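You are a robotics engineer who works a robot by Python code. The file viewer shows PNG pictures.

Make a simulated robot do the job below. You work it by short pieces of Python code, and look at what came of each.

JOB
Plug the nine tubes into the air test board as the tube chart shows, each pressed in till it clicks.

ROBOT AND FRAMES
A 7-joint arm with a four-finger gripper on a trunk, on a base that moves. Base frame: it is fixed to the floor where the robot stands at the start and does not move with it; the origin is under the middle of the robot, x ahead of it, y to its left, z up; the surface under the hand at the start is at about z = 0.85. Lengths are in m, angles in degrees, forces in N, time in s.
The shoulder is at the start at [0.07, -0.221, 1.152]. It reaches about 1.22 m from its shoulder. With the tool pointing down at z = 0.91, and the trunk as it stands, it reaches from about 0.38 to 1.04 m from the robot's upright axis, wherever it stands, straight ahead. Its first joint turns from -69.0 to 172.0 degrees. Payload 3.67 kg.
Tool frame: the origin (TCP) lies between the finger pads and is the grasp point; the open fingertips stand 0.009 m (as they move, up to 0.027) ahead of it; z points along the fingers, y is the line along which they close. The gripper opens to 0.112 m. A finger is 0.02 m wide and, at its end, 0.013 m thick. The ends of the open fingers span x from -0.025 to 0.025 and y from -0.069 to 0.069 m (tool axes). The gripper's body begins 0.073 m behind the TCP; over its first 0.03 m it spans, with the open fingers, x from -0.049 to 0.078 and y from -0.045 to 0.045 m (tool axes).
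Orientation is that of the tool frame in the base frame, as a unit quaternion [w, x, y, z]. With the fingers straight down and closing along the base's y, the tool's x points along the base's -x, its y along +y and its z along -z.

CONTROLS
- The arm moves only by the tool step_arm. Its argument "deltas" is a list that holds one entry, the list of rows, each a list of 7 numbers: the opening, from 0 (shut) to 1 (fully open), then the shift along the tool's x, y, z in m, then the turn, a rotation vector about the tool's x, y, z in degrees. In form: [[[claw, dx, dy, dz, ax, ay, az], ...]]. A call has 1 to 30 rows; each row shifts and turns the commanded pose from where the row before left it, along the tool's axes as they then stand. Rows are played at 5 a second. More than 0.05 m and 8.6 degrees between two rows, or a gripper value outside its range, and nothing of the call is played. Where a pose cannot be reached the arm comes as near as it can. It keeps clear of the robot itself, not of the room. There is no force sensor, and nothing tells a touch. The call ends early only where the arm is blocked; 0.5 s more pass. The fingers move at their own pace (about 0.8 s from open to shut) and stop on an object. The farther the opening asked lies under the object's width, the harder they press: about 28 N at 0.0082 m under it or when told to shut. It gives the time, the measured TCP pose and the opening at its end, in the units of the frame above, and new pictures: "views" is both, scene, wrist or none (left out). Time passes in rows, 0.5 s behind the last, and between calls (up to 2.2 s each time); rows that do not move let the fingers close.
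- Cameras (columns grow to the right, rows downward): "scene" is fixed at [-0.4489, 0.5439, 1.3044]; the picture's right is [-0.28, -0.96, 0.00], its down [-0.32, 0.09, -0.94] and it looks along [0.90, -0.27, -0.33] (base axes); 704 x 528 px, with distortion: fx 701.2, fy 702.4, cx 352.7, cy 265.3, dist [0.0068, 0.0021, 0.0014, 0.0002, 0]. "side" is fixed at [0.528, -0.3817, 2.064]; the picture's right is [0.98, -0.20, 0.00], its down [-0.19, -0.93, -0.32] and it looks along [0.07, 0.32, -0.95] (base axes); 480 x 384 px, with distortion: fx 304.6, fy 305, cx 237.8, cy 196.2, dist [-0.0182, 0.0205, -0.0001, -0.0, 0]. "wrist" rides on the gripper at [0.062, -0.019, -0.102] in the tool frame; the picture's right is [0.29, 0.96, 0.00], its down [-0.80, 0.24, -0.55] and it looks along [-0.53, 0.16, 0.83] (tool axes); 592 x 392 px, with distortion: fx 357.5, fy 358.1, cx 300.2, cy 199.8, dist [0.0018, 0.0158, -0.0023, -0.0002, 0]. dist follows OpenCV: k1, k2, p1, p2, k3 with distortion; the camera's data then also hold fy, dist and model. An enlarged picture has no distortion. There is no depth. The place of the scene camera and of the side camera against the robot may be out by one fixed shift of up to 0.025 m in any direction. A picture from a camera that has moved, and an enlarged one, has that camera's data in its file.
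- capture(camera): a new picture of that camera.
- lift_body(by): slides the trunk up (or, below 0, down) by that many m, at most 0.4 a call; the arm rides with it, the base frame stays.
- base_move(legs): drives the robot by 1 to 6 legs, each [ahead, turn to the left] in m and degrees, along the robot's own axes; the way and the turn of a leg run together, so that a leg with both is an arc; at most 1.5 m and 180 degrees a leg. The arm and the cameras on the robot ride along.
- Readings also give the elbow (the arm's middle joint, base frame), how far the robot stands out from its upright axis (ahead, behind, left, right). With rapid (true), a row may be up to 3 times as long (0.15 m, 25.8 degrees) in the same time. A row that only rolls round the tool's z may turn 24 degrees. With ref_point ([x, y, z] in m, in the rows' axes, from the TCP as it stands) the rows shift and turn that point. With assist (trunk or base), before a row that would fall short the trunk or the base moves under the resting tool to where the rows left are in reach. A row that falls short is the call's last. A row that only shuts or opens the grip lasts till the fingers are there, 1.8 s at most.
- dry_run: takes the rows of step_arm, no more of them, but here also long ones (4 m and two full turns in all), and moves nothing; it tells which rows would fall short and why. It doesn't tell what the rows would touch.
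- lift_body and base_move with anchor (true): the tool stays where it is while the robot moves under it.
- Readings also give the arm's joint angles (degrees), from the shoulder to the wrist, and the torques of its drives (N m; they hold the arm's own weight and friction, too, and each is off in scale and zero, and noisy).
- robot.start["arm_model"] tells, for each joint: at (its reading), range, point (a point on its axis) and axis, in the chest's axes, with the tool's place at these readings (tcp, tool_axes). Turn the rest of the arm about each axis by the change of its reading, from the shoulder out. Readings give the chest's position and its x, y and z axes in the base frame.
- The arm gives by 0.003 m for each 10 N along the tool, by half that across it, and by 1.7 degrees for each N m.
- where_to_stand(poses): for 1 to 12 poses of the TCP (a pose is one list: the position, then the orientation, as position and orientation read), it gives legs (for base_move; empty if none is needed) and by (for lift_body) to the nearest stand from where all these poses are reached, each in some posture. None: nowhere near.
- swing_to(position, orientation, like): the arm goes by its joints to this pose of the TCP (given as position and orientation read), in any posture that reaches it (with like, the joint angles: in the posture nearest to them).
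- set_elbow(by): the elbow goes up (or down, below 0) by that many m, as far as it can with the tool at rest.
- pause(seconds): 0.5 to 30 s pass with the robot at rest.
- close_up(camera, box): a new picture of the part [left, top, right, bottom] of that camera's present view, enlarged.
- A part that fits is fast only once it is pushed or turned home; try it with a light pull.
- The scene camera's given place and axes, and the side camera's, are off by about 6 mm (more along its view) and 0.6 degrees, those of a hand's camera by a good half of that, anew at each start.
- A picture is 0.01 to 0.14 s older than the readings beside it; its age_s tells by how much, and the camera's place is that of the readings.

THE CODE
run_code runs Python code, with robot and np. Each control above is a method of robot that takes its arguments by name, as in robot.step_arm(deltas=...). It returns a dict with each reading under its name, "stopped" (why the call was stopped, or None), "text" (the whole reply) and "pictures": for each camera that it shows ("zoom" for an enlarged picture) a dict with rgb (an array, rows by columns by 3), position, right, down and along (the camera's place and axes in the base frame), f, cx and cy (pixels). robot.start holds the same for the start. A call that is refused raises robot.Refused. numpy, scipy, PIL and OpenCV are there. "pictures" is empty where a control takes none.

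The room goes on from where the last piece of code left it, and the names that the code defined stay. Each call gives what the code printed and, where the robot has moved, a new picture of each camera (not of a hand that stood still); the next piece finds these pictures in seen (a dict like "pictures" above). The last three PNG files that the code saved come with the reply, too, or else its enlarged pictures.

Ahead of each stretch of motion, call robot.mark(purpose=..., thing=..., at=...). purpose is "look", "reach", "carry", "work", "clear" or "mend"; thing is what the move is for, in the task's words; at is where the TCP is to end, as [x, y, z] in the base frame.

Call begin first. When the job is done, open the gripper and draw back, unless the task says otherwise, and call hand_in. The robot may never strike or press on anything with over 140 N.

Request:
begin()

```text
The code runs in /workdir/runs/start0.
time_s: 0.0
position: [0.4953, -0.0734, 1.1852]
orientation: [0.001, 0.0, 1.0, 0.001]
gripper_width: 0.1118
joint angles: [169.6, 18.3, 33.2, 126.5, -25.1, -57.3, 46.0]
joint torques: [22.88, -2.75, 6.46, -13.56, 0.02, -0.11, 0.01]
elbow: [0.1906, -0.3648, 1.6392]
trunk travel left (down, up): [-0.6, 0.24]
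robot x, y, heading: [0.002, -0.0028, -0.2]
stands out: [0.562, 0.28, 0.3, 0.454]
chest position: [-0.0005, -0.0009, 1.151]
chest axes: [[1.0, 0.0, -0.0001], [0.0, 1.0, 0.0003], [0.0001, -0.0003, 1.0]]
at 0 s; pictures: scene, wrist, side
```

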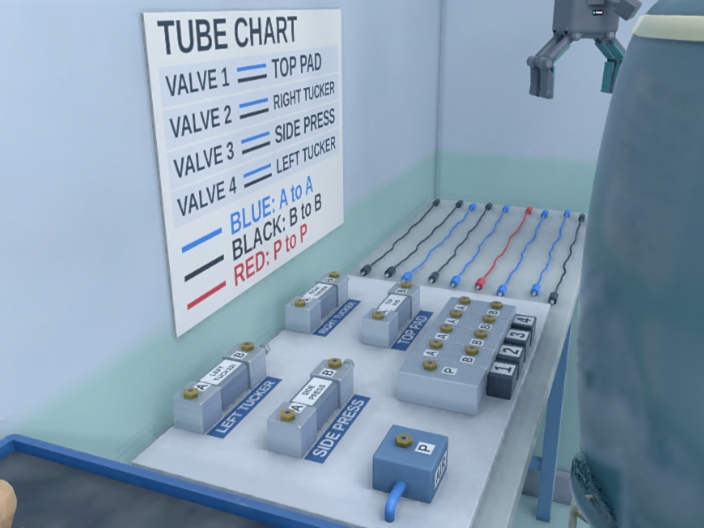

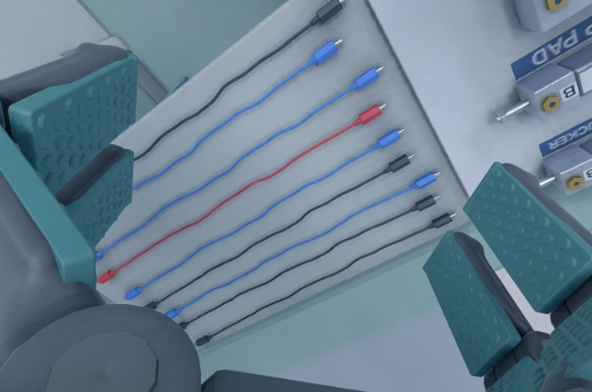

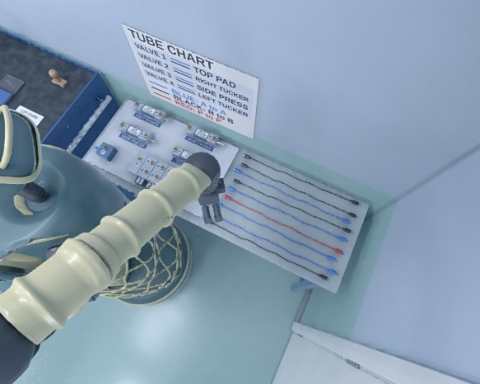

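```python
import numpy as np, json
from PIL import Image
s=robot.start
print({k:v for k,v in s.items() if k not in('pictures',)})
for c,p in s['pictures'].items():
    print(c,{k:(v if k!='rgb' else v.shape) for k,v in p.items()})
r=robot.close_up(camera='scene',box=[130,0,370,340]); Image.fromarray(r['pictures']['zoom']['rgb']).save('a.png'); print(r['text'])
r=robot.close_up(camera='scene',box=[160,260,560,528]); Image.fromarray(r['pictures']['zoom']['rgb']).save('b.png')
r=robot.close_up(camera='scene',box=[350,185,600,320]); Image.fromarray(r['pictures']['zoom']['rgb']).save('c.png')
print({k:(v if k!='rgb' else v.shape) for k,v in r['pictures']['zoom'].items()})
```

```text
{'stopped': None, 'text': 'time_s: 0.0\nposition: [0.4953, -0.0734, 1.1852]\norientation: [0.001, 0.0, 1.0, 0.001]\ngripper_width: 0.1118\njoint angles: [169.6, 18.3, 33.2, 126.5, -25.1, -57.3, 46.0]\njoint torques: [22.88, -2.75, 6.46, -13.56, 0.02, -0.11, 0.01]\nelbow: [0.1906, -0.3648, 1.6392]\ntrunk travel left (down, up): [-0.6, 0.24]\nrobot x, y, heading: [0.002, -0.0028, -0.2]\nstands out: [0.562, 0.28, 0.3, 0.454]\nchest position: [-0.0005, -0.0009, 1.151]\nchest axes: [[1.0, 0.0, -0.0001], [0.0, 1.0, 0.0003], [0.0001, -0.0003, 1.0]]', 'time_s': 0.0, 'position': [0.4953, -0.0734, 1.1852], 'orientation': [0.001, 0.0, 1.0, 0.001], 'gripper_width': 0.1118, 'joint angles': [169.6, 18.3, 33.2, 126.5, -25.1, -57.3, 46.0], 'joint torques': [22.88, -2.75, 6.46, -13.56, 0.02, -0.11, 0.01], 'elbow': [0.1906, -0.3648, 1.6392], 'trunk travel left (down, up)': [-0.6, 0.24], 'robot x, y, heading': [0.002, -0.0028, -0.2], 'stands out': [0.562, 0.28, 0.3, 0.454], 'chest position': [-0.0005, -0.0009, 1.151], 'chest axes': [[1.0, 0.0, -0.0001], [0.0, 1.0, 0.0003], [0.0001, -0.0003, 1.0]], 'arm_model': {'at':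 [169.6, 18.3, 33.24, 126.48, -25.13, -57.27, 45.99], 'range': [[-66.0, 170.0], [-23.0, 147.0], [-147.0, 147.0], [2.0, 144.0], [-164.0, 164.0], [-115.0, 115.0], [-172.0, 172.0]], 'point': [[0.0699, -0.1358, 0.0001], [0.0699, -0.2211, 0.0002], [0.0966, -0.2701, 0.1459], [0.1902, -0.3652, 0.4865], [0.3036, -0.2702, 0.4313], [0.4944, -0.0728, 0.2548], [0.4944, -0.0728, 0.1998]], 'axis': [[0.0, -1.0, 0.0003], [0.9836, -0.0001, -0.1805], [0.1714, -0.3137, 0.9339], [-0.4917, 0.7942, 0.357], [0.5845, 0.6049, -0.5407], [0.7193, -0.6947, 0.0003], [0.0002, -0.0003, -1.0]], 'slides': [False, False, False, False, False, False, False], 'tcp': [0.4944, -0.0728, 0.0333], 'tool_axes': [[-1.0, 0.0, -0.0002], [0.0, 1.0, -0.0003], [0.0002, -0.0003, -1.0]]}}
scene {'position': array([-0.4489,  0.5439,  1.3044]), 'right': array([-0.2821, -0.9594,  0.    ]), 'down': array([-0.32  ,  0.0941, -0.9427]), 'along': array([ 0.9045, -0.2659, -0.3335]), 'f': 701.2, 'cx': 352.7, 'cy': 265.3, 'fy': 702.4, 'dist': array([0.0068, 0.0021, 0.0014, 0.0002, 0.    ]), 'model': 'radial', 'age_s': 0.096, 'rgb': (528, 704, 3)}
wrist {'position': array([ 0.4322, -0.0922,  1.2877]), 'right': array([-2.875e-01,  9.578e-01, -2.000e-04]), 'down': array([0.7973, 0.2394, 0.5541]), 'along': array([ 0.5308,  0.1592, -0.8325]), 'f': 357.5, 'cx': 300.2, 'cy': 199.8, 'fy': 358.1, 'dist': array([ 0.0018,  0.0158, -0.0023, -0.0002,  0.    ]), 'model': 'radial', 'age_s': 0.097, 'rgb': (392, 592, 3)}
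side {'position': array([ 0.528 , -0.3817,  2.064 ]), 'right': array([ 0.9789, -0.2042,  0.    ]), 'down': array([-0.1933, -0.9266, -0.3226]), 'along': array([ 0.0659,  0.3158, -0.9465]), 'f': 304.6, 'cx': 237.8, 'cy': 196.2, 'fy': 305.0, 'dist': array([-0.0182,  0.0205, -0.0001, -0.    ,  0.    ]), 'model': 'radial', 'age_s': 0.098, 'rgb': (384, 480, 3)}
1.55 times; it has an f, cx and cy of its own
{'position': array([-0.4489,  0.5439,  1.3044]), 'right': array([-0.2821, -0.9594,  0.    ]), 'down': array([-0.32  ,  0.0941, -0.9427]), 'along': array([ 0.9045, -0.2659, -0.3335]), 'f': 1976.7, 'cx': 7.4, 'cy': 298.4, 'age_s': 0.096, 'rgb': (525, 704, 3)}
at 0 s; pictures: a.png, b.png, c.png
```

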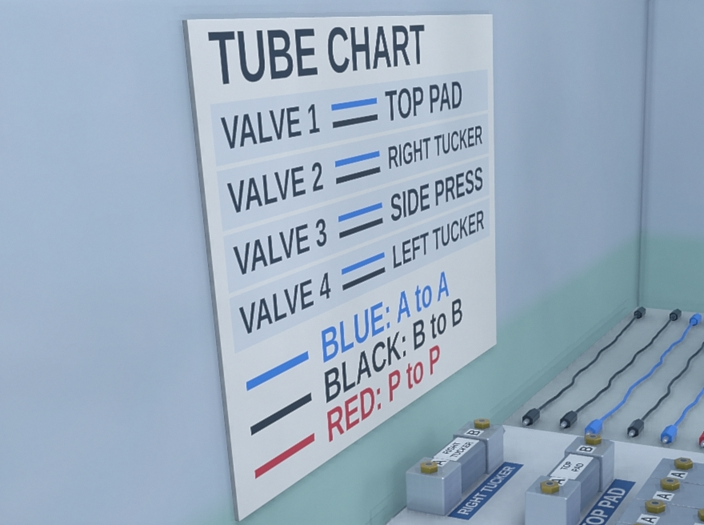

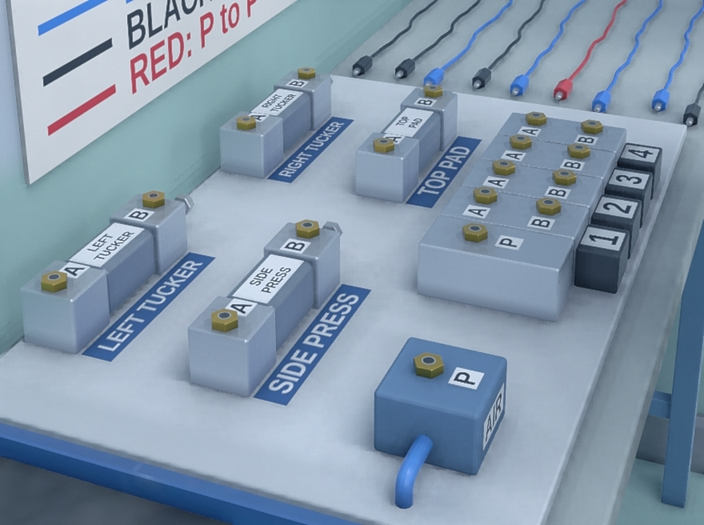

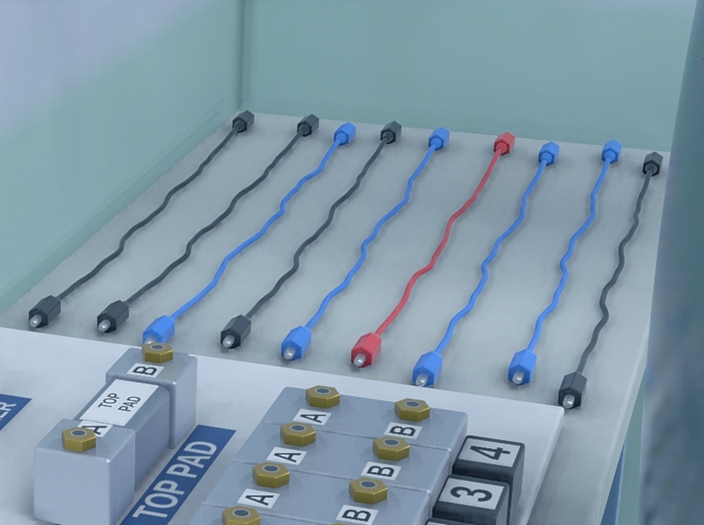

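```python
def zoom(cam,box,fn=None):
    r=robot.close_up(camera=cam,box=box); p=r['pictures']['zoom']
    if fn: Image.fromarray(p['rgb']).save(fn)
    return p
Z={}
Z['side_board']=zoom('side',[70,85,250,229],'a.png')
Z['side_tubes']=zoom('side',[200,140,390,292],'b.png')
Z['wr1']=zoom('wrist',[290,0,490,240],'c.png')
```

```text
at 0 s; pictures: a.png, b.png, c.png
```

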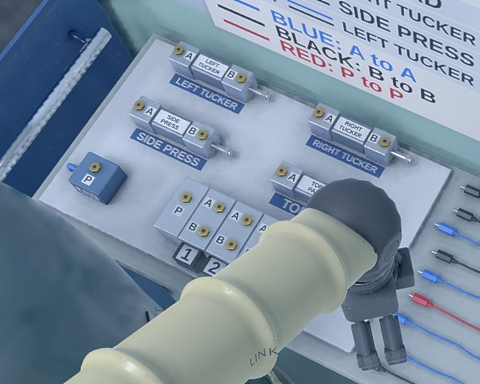

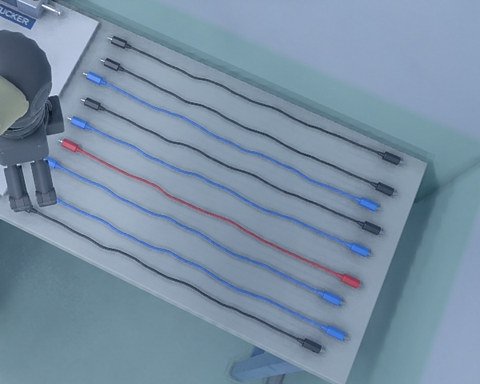

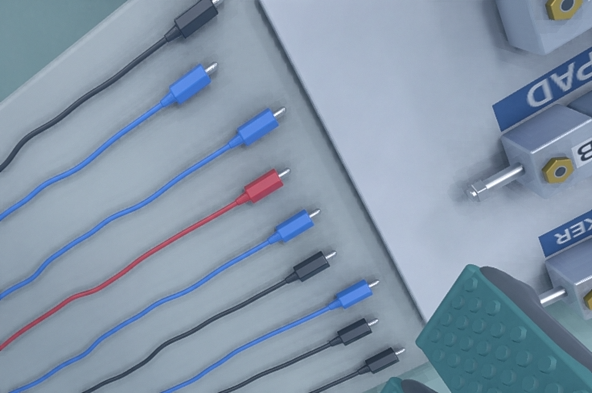

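```python
Z['w_plug']=zoom('wrist',[330,60,430,126],'a.png')
Z['s_plug']=zoom('scene',[440,260,560,350],'b.png')
Z['s_valve']=zoom('scene',[400,290,540,395],'c.png')
```

```text
at 0 s; pictures: a.png, b.png, c.png
```

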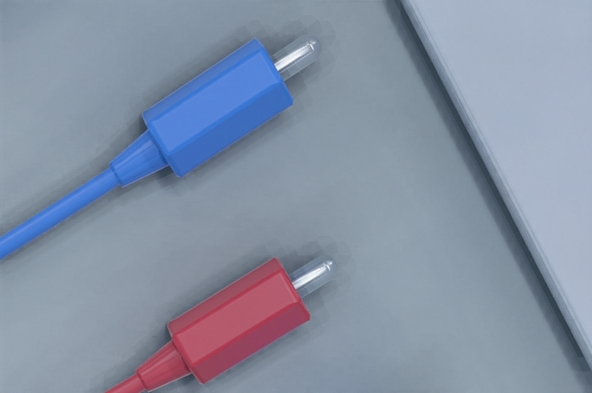

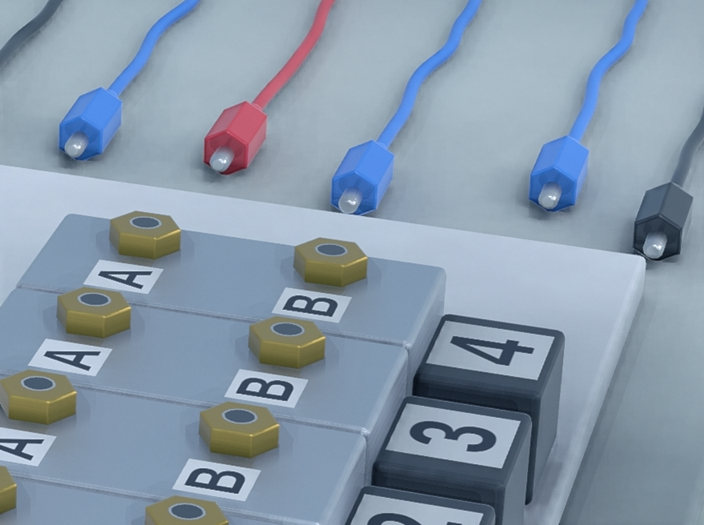

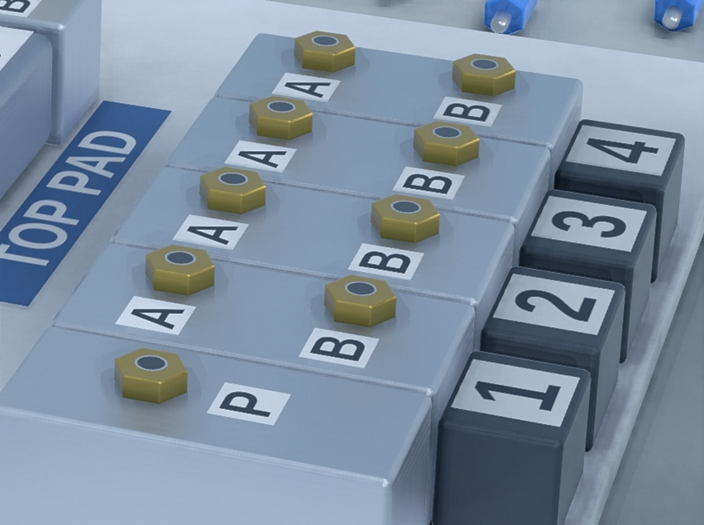

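```python
import cv2
from scipy.spatial.transform import Rotation as Rot
from scipy import ndimage as ndi
from scipy.optimize import least_squares
np.set_printoptions(precision=4,suppress=True,linewidth=160)
def camR(p): return np.array([p['right'],p['down'],p['along']],float).T
def Kof(p): return np.array([[p['f'],0,p['cx']],[0,p.get('fy',p['f']),p['cy']],[0,0,1.]])
def ray(p,u,v):
    if 'dist' in p and p['dist'] is not None:
        x,y=cv2.undistortPoints(np.array([[[u,v]]],float),Kof(p),np.array(p['dist'],float))[0,0]
    else: x,y=(u-p['cx'])/p['f'],(v-p['cy'])/p.get('fy',p['f'])
    d=camR(p)@np.array([x,y,1.]); return np.array(p['position'],float),d/np.linalg.norm(d)
def proj(p,X):
    X=np.atleast_2d(X); c=(X-np.array(p['position']))@camR(p)
    dist=np.array(p['dist'],float) if 'dist' in p else np.zeros(5)
    uv,_=cv2.projectPoints(c.astype(float),np.zeros(3),np.zeros(3),Kof(p),dist); return uv[:,0].squeeze()
def onz(p,u,v,z):
    o,d=ray(p,u,v); return o+d*(z-o[2])/d[2]
def tri(rays):
    A=np.zeros((3,3));b=np.zeros(3)
    for o,d in rays:
        M=np.eye(3)-np.outer(d,d);A+=M;b+=M@o
    X=np.linalg.solve(A,b); return X,[np.linalg.norm(np.cross(X-o,d)) for o,d in rays]
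def brass(p,minarea=30):
    im=p['rgb']; hsv=cv2.cvtColor(im,cv2.COLOR_RGB2HSV).astype(int)
    m=(hsv[...,0]>15)&(hsv[...,0]<40)&(hsv[...,1]>70)&(hsv[...,2]>40)
    m=ndi.binary_closing(m,iterations=1)
    lab,n=ndi.label(m); out=[]
    for i in range(1,n+1):
        c=lab==i
        if c.sum()<minarea: continue
        f=ndi.binary_fill_holes(c); h=f&~c
        l2,n2=ndi.label(h)
        if n2:
            k=np.argmax([(l2==j).sum() for j in range(1,n2+1)])+1; h=l2==k
            yy,xx=np.nonzero(h); hc=(xx.mean(),yy.mean(),h.sum())
        else: hc=None
        yy,xx=np.nonzero(f); out.append(dict(c=(xx.mean(),yy.mean()),area=f.sum(),hole=hc))
    return out
S0=robot.start['pictures']
for cam in ['scene','side','wrist']:
    print(cam)
    for b in brass(S0[cam],4): print(np.round(b['c'],1),b['area'],b['hole'])
```

```text
scene
[333.8 275. ] 19 None
[405.8 285.5] 13 None
[464.5 301.2] 16 None
[299.5 303.5] 26 None
[496.5 306. ] 21 None
[456.  314.6] 21 None
[377.6 316.4] 26 None
[488.9 319.9] 24 None
[445.9 329.3] 29 None
[480.8 335. ] 26 None
[246.5 347.1] 42 None
[435.6 345.3] 32 None
[471.5 351.6] 34 None
[334.6 364.1] 41 None
[429.9 366.5] 39 None
[190.4 394.1] 69 None
[287.5 416.2] 72 None
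[403.9 441.8] 63 None
[  2.5 494.5] 4 None
[  7.  508.2] 9 None
side
wrist
[552.6   5. ] 74 None
[549.4 102.4] 111 None
[574.1 181. ] 87 None
at 0 s; pictures: none, as the robot has not moved
```

```python
scene_px={'RT_B':(333.8,275),'TP_B':(405.8,285.5),'V4A':(464.5,301.2),'RT_A':(299.5,303.5),'V4B':(496.5,306),'V3A':(456,314.6),'TP_A':(377.6,316.4),'V3B':(488.9,319.9),'V2A':(445.9,329.3),'V2B':(480.8,335),'LT_B':(246.5,347.1),'V1A':(435.6,345.3),'V1B':(471.5,351.6),'SP_B':(334.6,364.1),'VP':(429.9,366.5),'LT_A':(190.4,394.1),'SP_A':(287.5,416.2),'AIR':(403.9,441.8)}
def zbox(cam,u,v,k=6):
    H,W=S0[cam]['rgb'].shape[:2]; w=W/k;h=H/k
    l=int(np.clip(u-w/2,0,W-w)); t=int(np.clip(v-h/2,0,H-h))
    return [l,t,int(l+w),int(t+h)]
def hole_fit(p,u,v,r):
    # dark centre of the socket near (u,v)
    im=p['rgb'].astype(float); hsv=cv2.cvtColor(p['rgb'],cv2.COLOR_RGB2HSV).astype(int)
    bs=brass(p,60); bs=[b for b in bs if np.hypot(b['c'][0]-u,b['c'][1]-v)<r]
    if not bs: return None
    b=min(bs,key=lambda b:np.hypot(b['c'][0]-u,b['c'][1]-v)); return b
obs={k:{} for k in scene_px}
tiles=[]
for k,(u,v) in scene_px.items():
    p=zoom('scene',zbox('scene',u,v)); o,d=ray(S0['scene'],u,v); uu,vv=proj(p,o+d)
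    b=hole_fit(p,uu,vv,30); print(k,np.round(b['c'],1),b['hole'])
    if b['hole']: obs[k]['scene']=ray(p,*b['hole'][:2])
    t=p['rgb'].copy()
    if b['hole']: cv2.circle(t,(int(round(b['hole'][0])),int(round(b['hole'][1]))),1,(255,0,0),-1)
    tiles.append(t[int(vv)-50:int(vv)+50,int(uu)-55:int(uu)+55])
Image.fromarray(np.vstack([np.hstack(tiles[i:i+6]) for i in (0,6,12)])).resize((1320,600)).save('a.png')
Z['sd1']=zoom('side',[85,95,175,167],'b.png')
Z['sd2']=zoom('side',[125,120,215,192],'c.png')
```

```text
RT_B [356.4 265. ] None
TP_B [356.5 267.9] None
V4A [361.7 266.9] None
RT_A [360.3 261. ] (np.float64(359.27477477477476), np.float64(247.22072072072072), np.int64(444))
V4B [360.9 265.6] None
V3A [357.3 269.4] None
TP_A [362.8 268.2] None
V3B [357.3 270. ] None
V2A [358.7 267.1] None
V2B [355.9 264.8] None
LT_B [362.1 258.2] (np.float64(361.15), np.float64(243.4758620689655), np.int64(580))
V1A [360.4 262.8] (np.float64(384.0), np.float64(247.0), np.int64(5))
V1B [359.6 265.2] (np.float64(369.0), np.float64(257.5), np.int64(8))
SP_B [359.6 257.5] (np.float64(358.6), np.float64(241.97916666666666), np.int64(720))
VP [355.4 257.9] (np.float64(354.2144607843137), np.float64(241.7267156862745), np.int64(816))
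LT_A [358.6 257.3] (np.float64(358.0166270783848), np.float64(240.52731591448932), np.int64(842))
SP_A [358.  256.8] (np.float64(357.24701195219126), np.float64(239.25298804780877), np.int64(1004))
AIR [356.7 254.7] (np.float64(351.7522708505368), np.float64(243.458298926507), np.int64(1211))
at 0 s; pictures: a.png, b.png, c.png
```

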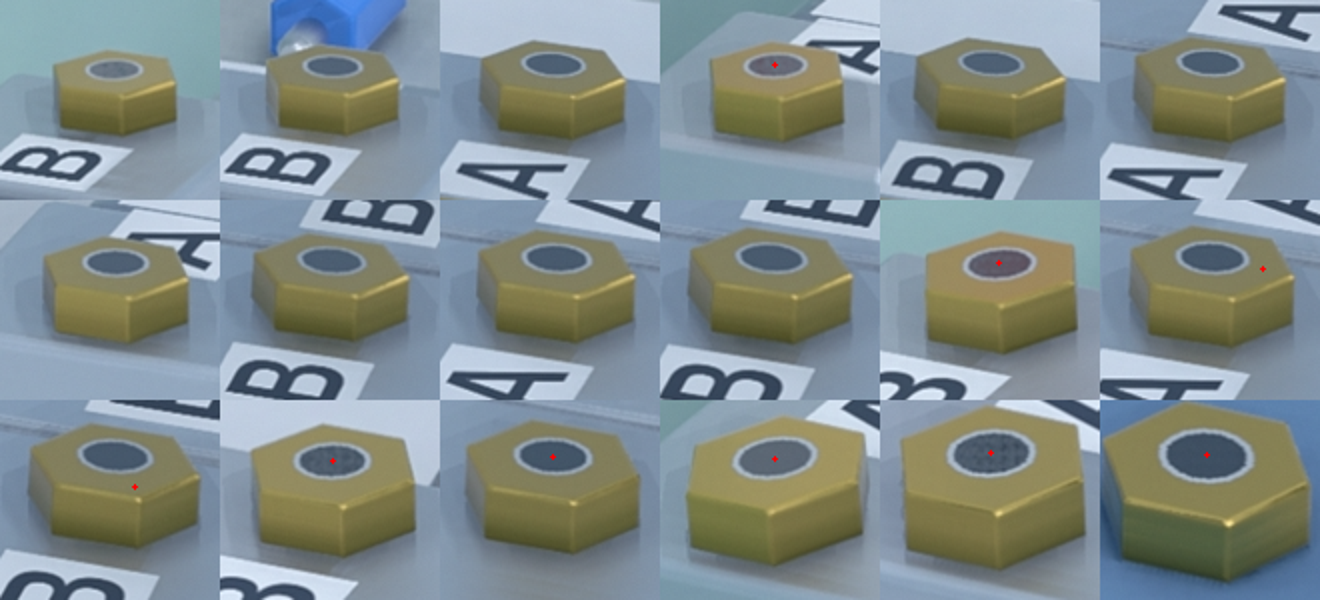

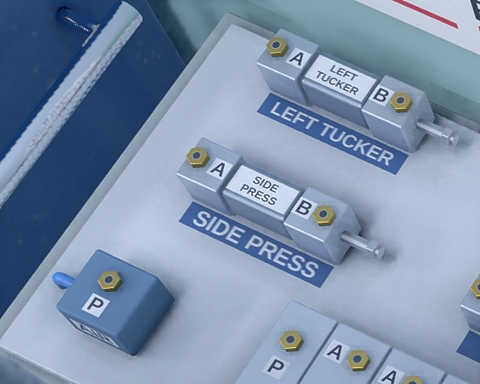

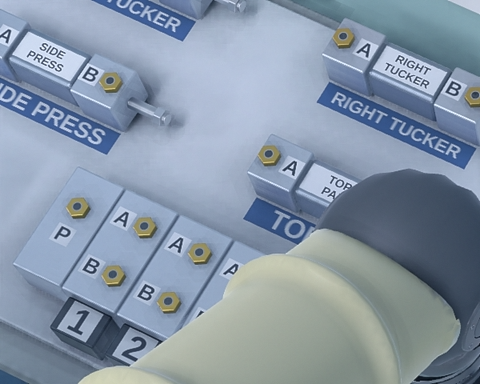

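```python
def holes(p,minarea=25,minhole=3):
    im=p['rgb'].astype(float)
    y=(im[...,0]+im[...,1])/2-im[...,2]   # yellowness
    y=y/(im.mean(-1)+20)
    hsv=cv2.cvtColor(p['rgb'],cv2.COLOR_RGB2HSV).astype(int)
    m=(y>0.10)&(hsv[...,0]>12)&(hsv[...,0]<60)
    lab,n=ndi.label(m,np.ones((3,3))); out=[]
    for i,sl in enumerate(ndi.find_objects(lab),1):
        c=lab[sl]==i
        if c.sum()<minarea: continue
        pts=np.argwhere(c)[:,::-1].astype(np.int32); hull=np.zeros(c.shape,np.uint8)
        cv2.fillConvexPoly(hull,cv2.convexHull(pts),1)
        h=(hull>0)&~c
        ho=ndi.binary_opening(h,iterations=2 if c.sum()>1200 else 1) if c.sum()>200 else ndi.binary_fill_holes(c)&~c
        l2,n2=ndi.label(ho); hc=None
        if n2:
            k=np.argmax([(l2==j).sum() for j in range(1,n2+1)])+1; hh=l2==k
            if hh.sum()>=minhole:
                yy,xx=np.nonzero(hh); hc=(xx.mean()+sl[1].start,yy.mean()+sl[0].start,int(hh.sum()))
        yy,xx=np.nonzero(hull)
        out.append(dict(c=(xx.mean()+sl[1].start,yy.mean()+sl[0].start),area=int(hull.sum()),hole=hc,edge=(sl[0].start==0 or sl[1].start==0 or sl[0].stop>=m.shape[0] or sl[1].stop>=m.shape[1])))
    return out
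def near_hole(p,u,v,r):
    bs=[b for b in holes(p) if np.hypot(b['c'][0]-u,b['c'][1]-v)<r and b['hole']]
    return min(bs,key=lambda b:np.hypot(b['c'][0]-u,b['c'][1]-v)) if bs else None
def tile(p,u,v,pts=(),w=55,h=50):
    t=np.pad(p['rgb'],((h,h),(w,w),(0,0)))[int(v):int(v)+2*h,int(u):int(u)+2*w]
    t=cv2.resize(t,None,fx=2,fy=2,interpolation=cv2.INTER_CUBIC)
    for q in pts: cv2.circle(t,(int(round((q[0]-int(u)+w)*2+.5)),int(round((q[1]-int(v)+h)*2+.5))),2,(255,0,0),-1)
    return t
def sheet(tiles,fn,n=6):
    tiles=list(tiles)
    while len(tiles)%n: tiles.append(np.zeros_like(tiles[0]))
    Image.fromarray(np.vstack([np.hstack(tiles[i:i+n]) for i in range(0,len(tiles),n)])).save(fn)
obs={k:{} for k in scene_px}; tiles=[]
for k,(u,v) in scene_px.items():
    p=zoom('scene',zbox('scene',u,v)); o,d=ray(S0['scene'],u,v); uu,vv=proj(p,o+d)
    b=near_hole(p,uu,vv,30)
    if b: obs[k]['scene']=ray(p,*b['hole'][:2])
    tiles.append(tile(p,uu,vv,[b['hole']] if b else []))
sheet(tiles,'a.png')
tiles=[]
for cam in ['side','wrist']:
  for k in scene_px:
    o,d=obs[k]['scene']; X=o+d*(0.905-o[2])/d[2]
    u,v=proj(S0[cam],X); H,W=S0[cam]['rgb'].shape[:2]
    if not(0<u<W and -20<v<H): continue
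    p=zoom(cam,zbox(cam,u,v)); uu,vv=proj(p,X)
    b=near_hole(p,uu,vv,60 if cam=='side' else 150)
    print(cam,k,np.round([u,v,uu,vv]),b and np.round(b['hole'],1))
```

```text
side RT_B [226. 140. 244. 198.] None
side TP_B [212. 164. 244. 197.] None
side V4A [194. 181. 244. 193.] None
side RT_A [199. 128. 245. 193.] [187.9 183.6  81. ]
side V4B [188. 191. 245. 192.] None
side V3A [182. 176. 241. 196.] None
side TP_A [184. 151. 242. 193.] [188.  178.4  89. ]
side V3B [176. 185. 241. 195.] None
side V2A [171. 170. 245. 194.] [193.7 175.3  95. ]
side V2B [165. 180. 245. 198.] [194.8 176.4  96. ]
side LT_B [167. 114. 242. 195.] [198.8 189.2  73. ]
side V1A [160. 165. 245. 193.] [259.4 205.4  92. ]
side V1B [154. 175. 244. 195.] [260.5 206.5  98. ]
side SP_B [152. 137. 242. 195.] [201.5 185.7  83. ]
side VP [146. 161. 242. 193.] [276.  199.5  91. ]
side LT_A [143. 104. 243. 196.] [208.6 192.6  77. ]
side SP_A [127. 125. 242. 192.] [208.9 186.   80. ]
side AIR [110. 149. 242. 192.] [211.4 182.6  91. ]
wrist RT_B [522. 211. 301. 199.] None
wrist TP_B [491. 138. 299. 198.] None
wrist V4A [487.  43. 304. 201.] None
wrist V4B [471.  -3. 298. -15.] None
wrist V3A [545.   7. 313.  44.] [ 386.8   16.3 1651. ]
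at 0 s; pictures: a.png
```

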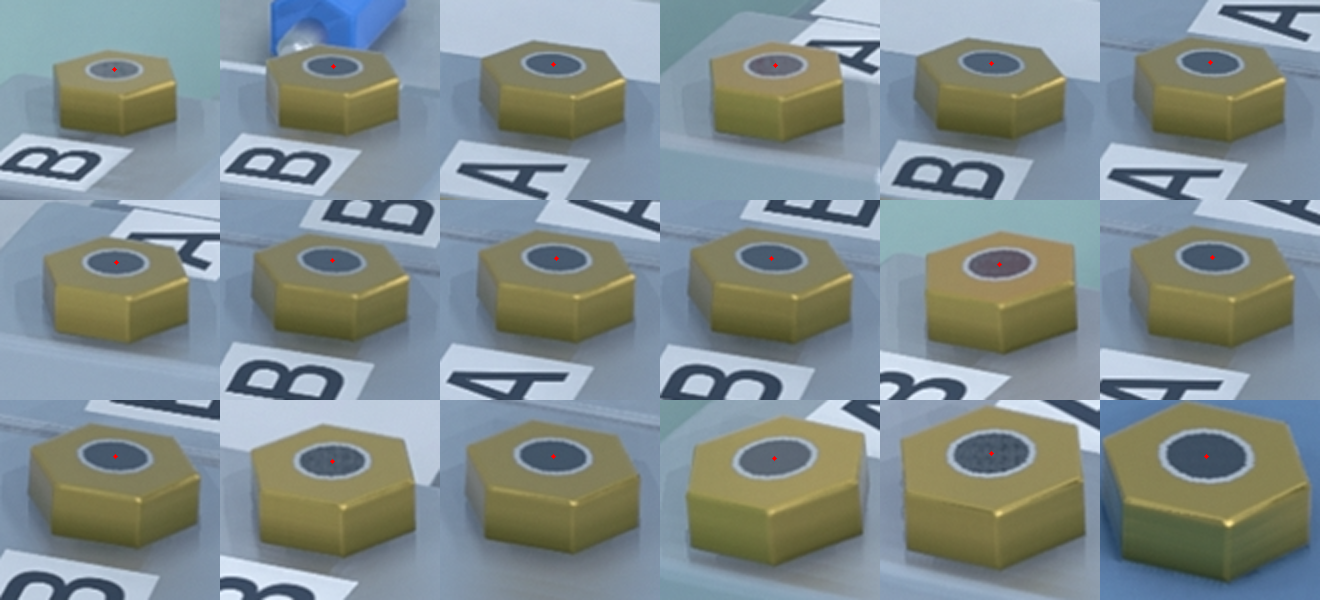

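```python
def from_zoom(pz,u,v): 
    o,d=ray(pz,u,v); return o+d
side_guess={'LT_A':('sd1',276,46),'LT_B':('sd1',400,100),'SP_A':('sd1',196,156),'SP_B':('sd1',323,215),'AIR':('sd1',108,280),'VP':('sd2',77,207),'V1A':('sd2',143,226),'V1B':('sd2',112,275),'V2A':('sd2',199,253),'V2B':('sd2',168,302),'TP_A':('sd2',268,154),'RT_A':('sd2',343,37),'RT_B':('sd2',476,95)}
for k,(z,u,v) in side_guess.items():
    X=from_zoom(Z[z],u,v); uu,vv=proj(S0['side'],X); p=zoom('side',zbox('side',uu,vv)); a,b_=proj(p,X)
    b=near_hole(p,a,b_,20)
    if b: obs[k]['side']=ray(p,*b['hole'][:2])
for k,(u,v) in {'TP_B':(549.4,102.4),'RT_B':(574,181),'V4A':(552.6,5)}.items():
    o,d=ray(S0['wrist'],u,v); p=zoom('wrist',zbox('wrist',u,v)); a,b_=proj(p,o+d); b=near_hole(p,a,b_,60)
    if b: obs[k]['wrist']=ray(p,*b['hole'][:2])
P0={}
for k in obs:
    o=obs[k]
    for pair in [('scene','side'),('scene','wrist'),('side','wrist')]:
        if all(c in o for c in pair):
            X,e=tri([o[c] for c in pair]); print(k,pair,X,np.round(e,4))
            if pair==('scene','side'): P0[k]=X
```

```text
RT_B ('scene', 'side') [0.5627 0.2769 0.9223] [0.0007 0.0007]
RT_B ('scene', 'wrist') [0.5485 0.2808 0.9275] [0.0007 0.0007]
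RT_B ('side', 'wrist') [0.5566 0.2838 0.9178] [0.0075 0.0075]
TP_B ('scene', 'wrist') [0.4759 0.1891 0.9281] [0.0006 0.0006]
V4A ('scene', 'wrist') [0.397  0.1309 0.9278] [0.0022 0.0022]
RT_A ('scene', 'side') [0.4677 0.3532 0.9204] [0.0007 0.0007]
TP_A ('scene', 'side') [0.3938 0.2596 0.9202] [0.0004 0.0004]
V2A ('scene', 'side') [0.3294 0.1862 0.9201] [0. 0.]
V2B ('scene', 'side') [0.3011 0.1504 0.92  ] [0.0003 0.0003]
LT_B ('scene', 'side') [0.3521 0.4458 0.9182] [0.0007 0.0007]
V1A ('scene', 'side') [0.2905 0.2176 0.9193] [0. 0.]
V1B ('scene', 'side') [0.262  0.1817 0.9193] [0.0002 0.0002]
SP_B ('scene', 'side') [0.2782 0.3523 0.918 ] [0.0004 0.0004]
VP ('scene', 'side') [0.241  0.2456 0.9184] [0.0001 0.0001]
LT_A ('scene', 'side') [0.2565 0.522  0.9167] [0.0008 0.0008]
SP_A ('scene', 'side') [0.1824 0.4287 0.9165] [0.0007 0.0007]
AIR ('scene', 'side') [0.1043 0.3289 0.9163] [0.0006 0.0006]
at 0 s; pictures: 085_zoom.png, 086_zoom.png, 087_zoom.png
```

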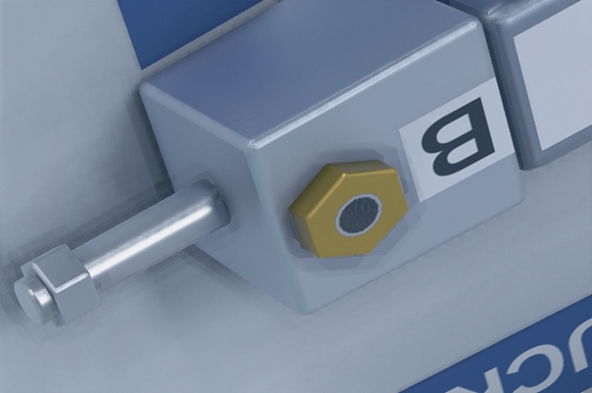

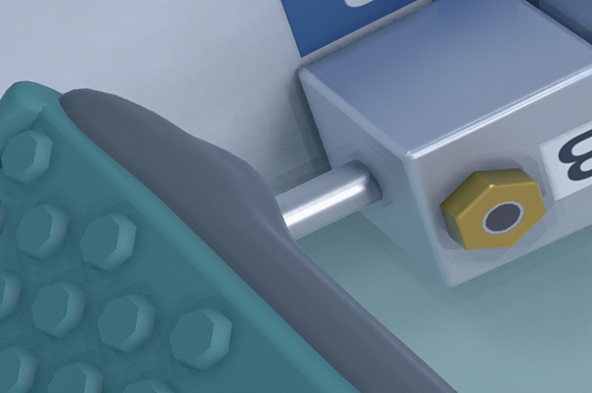

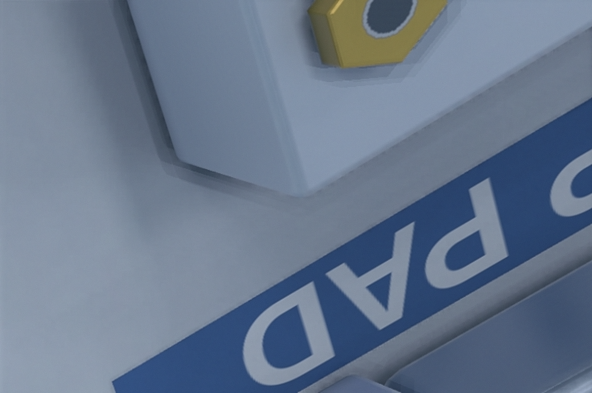

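```python
Z['g1']=zoom('scene',[510,0,660,112],'a.png')
Z['g2']=zoom('side',[165,145,265,225],'b.png')
Z['g3']=zoom('wrist',[0,0,592,392],'c.png')
```

```text
at 0 s; pictures: a.png, b.png, c.png
```

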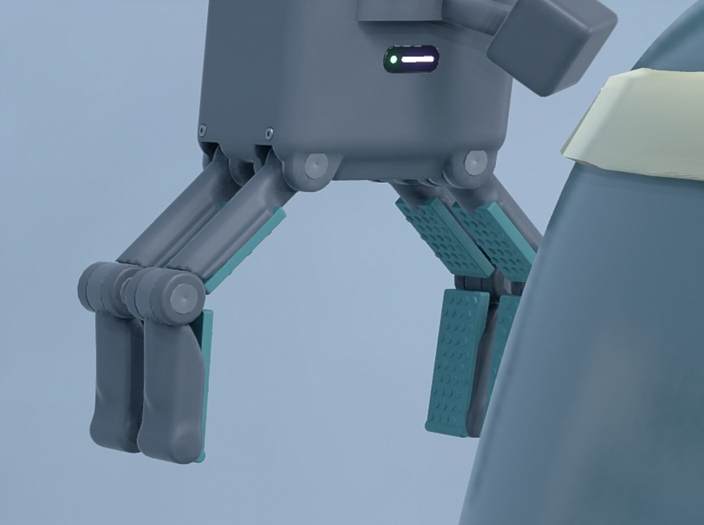

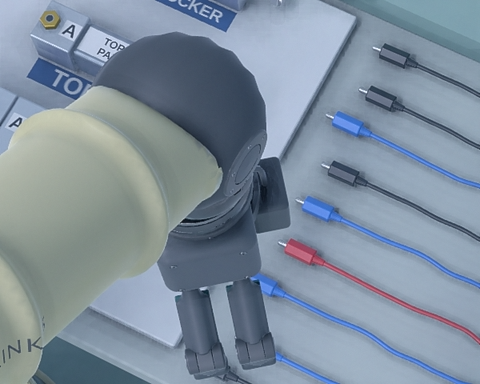

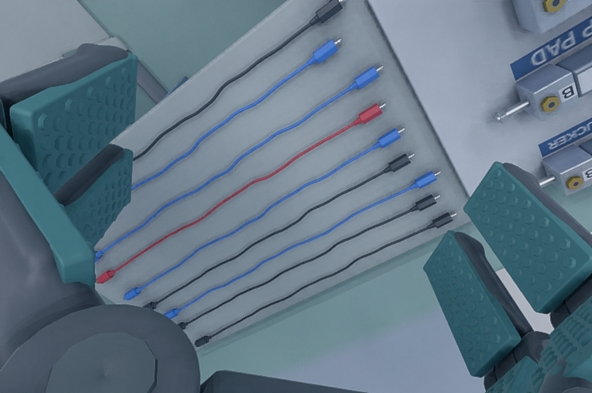

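```python
Z['sdN']=zoom('side',[205,140,305,220],'a.png')
Z['sdF']=zoom('side',[285,190,405,286],'b.png')
Z['scN']=zoom('scene',[350,225,570,315],'c.png')
ang=np.mean([np.arctan2(*(P0[b]-P0[a])[[1,0]]) for a,b in [('LT_A','LT_B'),('SP_A','SP_B'),('RT_A','RT_B'),('LT_A','RT_B'),('SP_A','TP_A')][:4]])
print(np.degrees(ang))
U=np.array([np.cos(ang),np.sin(ang),0]);V=np.array([-np.sin(ang),np.cos(ang),0]);ZZ=np.array([0,0,1.])
T=np.array([U,V,ZZ])
for k in P0: print(k,T@P0[k])
```

```text
-38.64314574042206
RT_B [0.2666 0.5676 0.9223]
RT_A [0.1448 0.5679 0.9204]
TP_A [0.1455 0.4487 0.9202]
V2A [0.141  0.3512 0.9201]
V2B [0.1412 0.3055 0.92  ]
LT_B [-0.0033  0.5681  0.9182]
V1A [0.091  0.3513 0.9193]
V1B [0.0912 0.3055 0.9193]
SP_B [-0.0027  0.4489  0.918 ]
VP [0.0348 0.3423 0.9184]
LT_A [-0.1256  0.5679  0.9167]
SP_A [-0.1252  0.4487  0.9165]
AIR [-0.1239  0.3221  0.9163]
at 0 s; pictures: a.png, b.png, c.png
```

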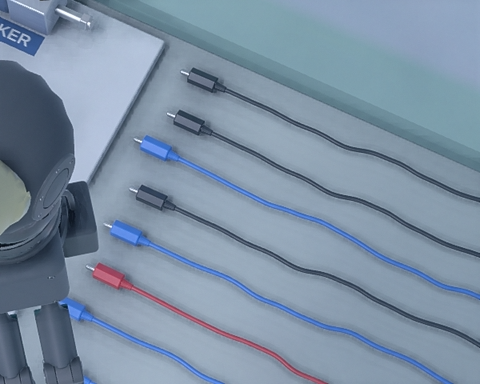

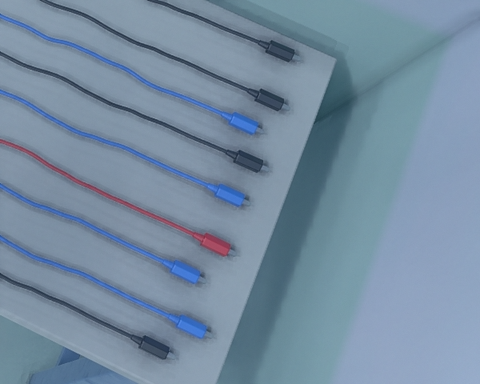

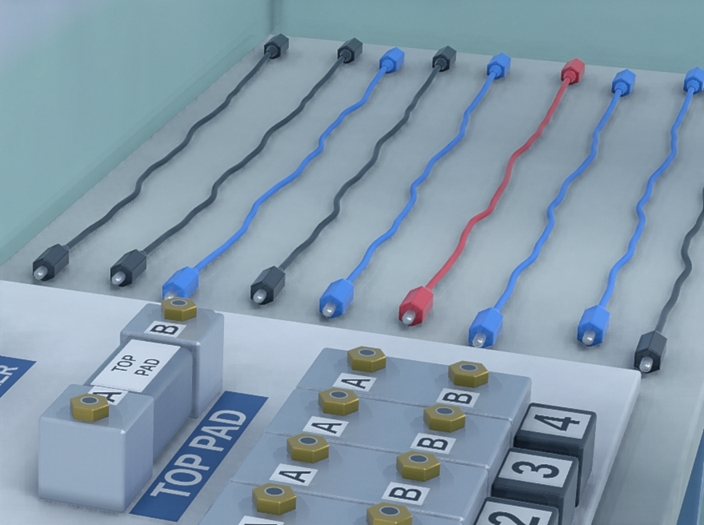

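```python
def add(name,cam,z,u,v): obs.setdefault(name,{})[cam]=ray(Z[z],u,v)
for i,(u,v) in {9:(40,273),8:(117,279),6:(258,296),5:(327,310),4:(409,318),3:(478,339),2:(588,336),1:(645,364)}.items(): add(f'tip{i}','scene','scN',u,v)
for i,(u,v) in {9:(182,72),8:(169,115),7:(136,141),6:(131,190),5:(107,224),4:(88,267)}.items(): add(f'tip{i}','side','sdN',u,v)
for i,(u,v) in {2:(214,67),3:(282,111),4:(287,172),5:(317,212),6:(334,253),7:(376,283),8:(377,322),9:(402,351)}.items(): add(f'tip{i}','wrist','wr1',u,v)
for i,(u,v) in {9:(281,50),8:(270,99),7:(244,123),6:(248,161),5:(231,195),4:(216,243),3:(185,272),2:(192,326),1:(154,347)}.items(): add(f'far{i}','side','sdF',u,v)
for i,(u,v) in {9:(277,46),8:(351,51),7:(393,60),6:(445,59),5:(499,66),4:(574,72),3:(624,82),2:(694,80)}.items(): add(f'far{i}','scene','scN',u,v)
obs['V4A'].pop('wrist',None)
names=list(obs); cams=['scene','side','wrist']
def corr(c,x,o,d): return o+x[:3],Rot.from_rotvec(x[3:]).apply(d)
def unpack(x):
    C={c:x[6*i:6*i+6] for i,c in enumerate(cams)}; zp,zt=x[18:20]
    X={n:np.array([*x[20+2*i:22+2*i],zp if n in scene_px else zt]) for i,n in enumerate(names)}
    return C,zp,zt,X
def res(x):
    C,zp,zt,X=unpack(x); r=[]
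    for n in names:
        for c,(o,d) in obs[n].items():
            o,d=corr(c,C[c],o,d); r+=list(np.cross(X[n]-o,d)/(0.0003 if n in scene_px else 0.001))
    for c,sp,sr in [('scene',.015,.01),('side',.015,.01),('wrist',.002,.005)]: r+=list(C[c][:3]/sp)+list(C[c][3:]/sr)
    r+=list((C['scene'][:3]-C['side'][:3])/0.008)
    return np.array(r)
x0=np.zeros(20+2*len(names)); x0[18:20]=.92,.86
for i,n in enumerate(names):
    o,d=list(obs[n].values())[0]; z=.92 if n in scene_px else .86; x0[20+2*i:22+2*i]=(o+d*(z-o[2])/d[2])[:2]
sol=least_squares(res,x0); C0,zp,zt,X0=unpack(sol.x); print(sol.cost,zp,zt)
for c in cams: print(c,C0[c][:3],np.degrees(C0[c][3:]))
ang=np.mean([np.arctan2(*(X0[b]-X0[a])[[1,0]]) for a,b in [('LT_A','RT_B'),('SP_A','TP_B')]]);print(np.degrees(ang))
U=np.array([np.cos(ang),np.sin(ang),0]);V=np.array([-np.sin(ang),np.cos(ang),0]);T=np.array([U,V,ZZ])
for n in names: print(n,T@X0[n],X0[n])
for i in range(1,10): print(i,np.linalg.norm(X0[f'tip{i}']-X0[f'far{i}']))
```

```text
12.201105930988287 0.9117015557663367 0.8606396301850715
scene [-0.0103  0.01    0.0031] [0.5902 0.5816 0.3265]
side [-0.014   0.0096  0.001 ] [ 0.1479 -0.0845 -0.1746]
wrist [ 0.0004 -0.0003 -0.0001] [0.0296 0.0637 0.0833]
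-38.43715132666435
RT_B [0.2486 0.5757 0.9117] [0.5526 0.2964 0.9117]
TP_B [0.2484 0.4557 0.9117] [0.4779 0.2025 0.9117]
V4A [0.2217 0.3577 0.9117] [0.396  0.1423 0.9117]
RT_A [0.1263 0.5758 0.9117] [0.4569 0.3725 0.9117]
V4B [0.2215 0.3115 0.9117] [0.3671 0.1063 0.9117]
V3A [0.1715 0.3576 0.9117] [0.3566 0.1735 0.9117]
TP_A [0.1262 0.4556 0.9117] [0.3821 0.2784 0.9117]
V3B [0.1712 0.3115 0.9117] [0.3277 0.1375 0.9117]
V2A [0.1211 0.3574 0.9117] [0.3171 0.2047 0.9117]
V2B [0.1211 0.3115 0.9117] [0.2885 0.1687 0.9117]
LT_B [-0.022   0.5758  0.9117] [0.3407 0.4647 0.9117]
V1A [0.071  0.3576 0.9117] [0.2779 0.2359 0.9117]
V1B [0.0709 0.3115 0.9117] [0.2492 0.1999 0.9117]
SP_B [-0.0221  0.4557  0.9117] [0.266  0.3707 0.9117]
VP [0.0148 0.3485 0.9117] [0.2283 0.2638 0.9117]
LT_A [-0.1443  0.5757  0.9117] [0.2449 0.5407 0.9117]
SP_A [-0.1444  0.4556  0.9117] [0.1701 0.4467 0.9117]
AIR [-0.1437  0.3283  0.9117] [0.0915 0.3465 0.9117]
tip9 [0.3857 0.5811 0.8606] [0.6634 0.2154 0.8606]
tip8 [0.393  0.538  0.8606] [0.6423 0.1771 0.8606]
tip6 [0.3953 0.457  0.8606] [0.5937 0.1123 0.8606]
tip5 [0.3909 0.4178 0.8606] [0.5659 0.0842 0.8606]
tip4 [0.395  0.375  0.8606] [0.5425 0.0482 0.8606]
tip3 [0.3778 0.3348 0.8606] [0.5041 0.0274 0.8606]
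tip2 [0.4022 0.2829 0.8606] [ 0.4909 -0.0284  0.8606]
tip1 [0.3769 0.2511 0.8606] [ 0.4513 -0.0376  0.8606]
tip7 [0.3782 0.5012 0.8606] [0.6078 0.1575 0.8606]
far9 [0.9008 0.5927 0.8606] [ 1.074  -0.0958  0.8606]
far8 [0.9082 0.5372 0.8606] [ 1.0453 -0.1438  0.8606]
far7 [0.893  0.5014 0.8606] [ 1.0112 -0.1624  0.8606]
far6 [0.9101 0.466  0.8606] [ 1.0025 -0.2008  0.8606]
far5 [0.9066 0.4253 0.8606] [ 0.9745 -0.2304  0.8606]
far4 [0.9099 0.3725 0.8606] [ 0.9442 -0.2739  0.8606]
far3 [0.8927 0.3334 0.8606] [ 0.9065 -0.2938  0.8606]
far2 [0.9171 0.2878 0.8606] [ 0.8972 -0.3447  0.8606]
far1 [0.8913 0.2527 0.8606] [ 0.8552 -0.3561  0.8606]
1 0.5143813541858773
2 0.5149063714718694
3 0.5148533742803734
4 0.5149195141061591
5 0.5157036157127839
6 0.5149098501936296
7 0.5148086792877534
8 0.5152393201722514
9 0.5152378436754729
at 0 s; pictures: none, as the robot has not moved
```

```python
def fixcam(p,c,C=None):
    C=C or C0; q=dict(p); R=Rot.from_rotvec(C[c][3:])
    q['position']=np.array(p['position'])+C[c][:3]
    for k in('right','down','along'): q[k]=R.apply(np.array(p[k],float))
    return q
def big(p,fn,k=2):
    Image.fromarray(p['rgb']).resize((p['rgb'].shape[1]*k,p['rgb'].shape[0]*k),Image.BICUBIC).save(fn)
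wp=fixcam(Z['w_plug'],'wrist')
for n,(u,v) in dict(tip=(335,265),frontL=(276,257),frontR=(311,318),backL=(167,325),backR=(202,384),relief=(140,379)).items(): print(n,T@onz(wp,u,v,zt))
sv=fixcam(Z['s_valve'],'scene')
for z in (0.9067,):
  for n,(u,v) in dict(backL=(258,34),backR=(581,82),frontR=(389,483),frontL=(0,408)).items(): print(n,T@onz(sv,u,v,z))
sd=fixcam(Z['side_board'],'side')
for n,(u,v) in dict(bBL=(158,37),bBR=(452,170),bFL=(35,198),bFR=(357,348)).items(): print(n,T@onz(sd,u,v,0.862))
sd=fixcam(Z['side_tubes'],'side')
for n,(u,v) in dict(tBR=(428,163),tFR=(342,384),tF=(0,221),tB=(100,19)).items(): print(n,T@onz(sd,u,v,0.851))
sc=fixcam(S0['scene'],'scene'); sd=fixcam(S0['side'],'side')
for a,b in [((141,11),(122,24)),((341,9),(259,78)),((177,337),(133,83)),((344,224),(254,139))]:
    X,e=tri([ray(sc,*a),ray(sd,*b)]); print('chart',T@X,np.round(e,4))
p=zoom('scene',zbox('scene',482,285)); big(p,'a.png')
p=zoom('scene',zbox('scene',385,315)); big(p,'b.png')
```

```text
tip [0.3925 0.3758 0.8606]
frontL [0.4017 0.3674 0.8606]
frontR [0.4018 0.3831 0.8606]
backL [0.4272 0.3673 0.8606]
backR [0.4276 0.3829 0.8606]
relief [0.4378 0.3744 0.8606]
backL [0.2309 0.3797 0.9067]
backR [0.2301 0.2854 0.9067]
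frontR [-0.0112  0.2852  0.9067]
frontL [-0.0107  0.3774  0.9067]
bBL [-0.2232  0.6046  0.862 ]
bBR [0.3582 0.6012 0.862 ]
bFL [-0.231   0.2499  0.862 ]
bFR [0.3634 0.2617 0.862 ]
tBR [0.9594 0.6153 0.851 ]
tFR [0.9548 0.2222 0.851 ]
tF [0.3712 0.2124 0.851 ]
tB [0.3536 0.612  0.851 ]
chart [-0.0916  0.6297  1.3042] [0.0012 0.0012]
chart [0.4075 0.6286 1.3061] [0.0024 0.0024]
chart [-0.1508  0.5993  0.9871] [0.0187 0.0187]
chart [0.411  0.6287 0.9411] [0.0015 0.0015]
at 0 s; pictures: a.png, b.png
```

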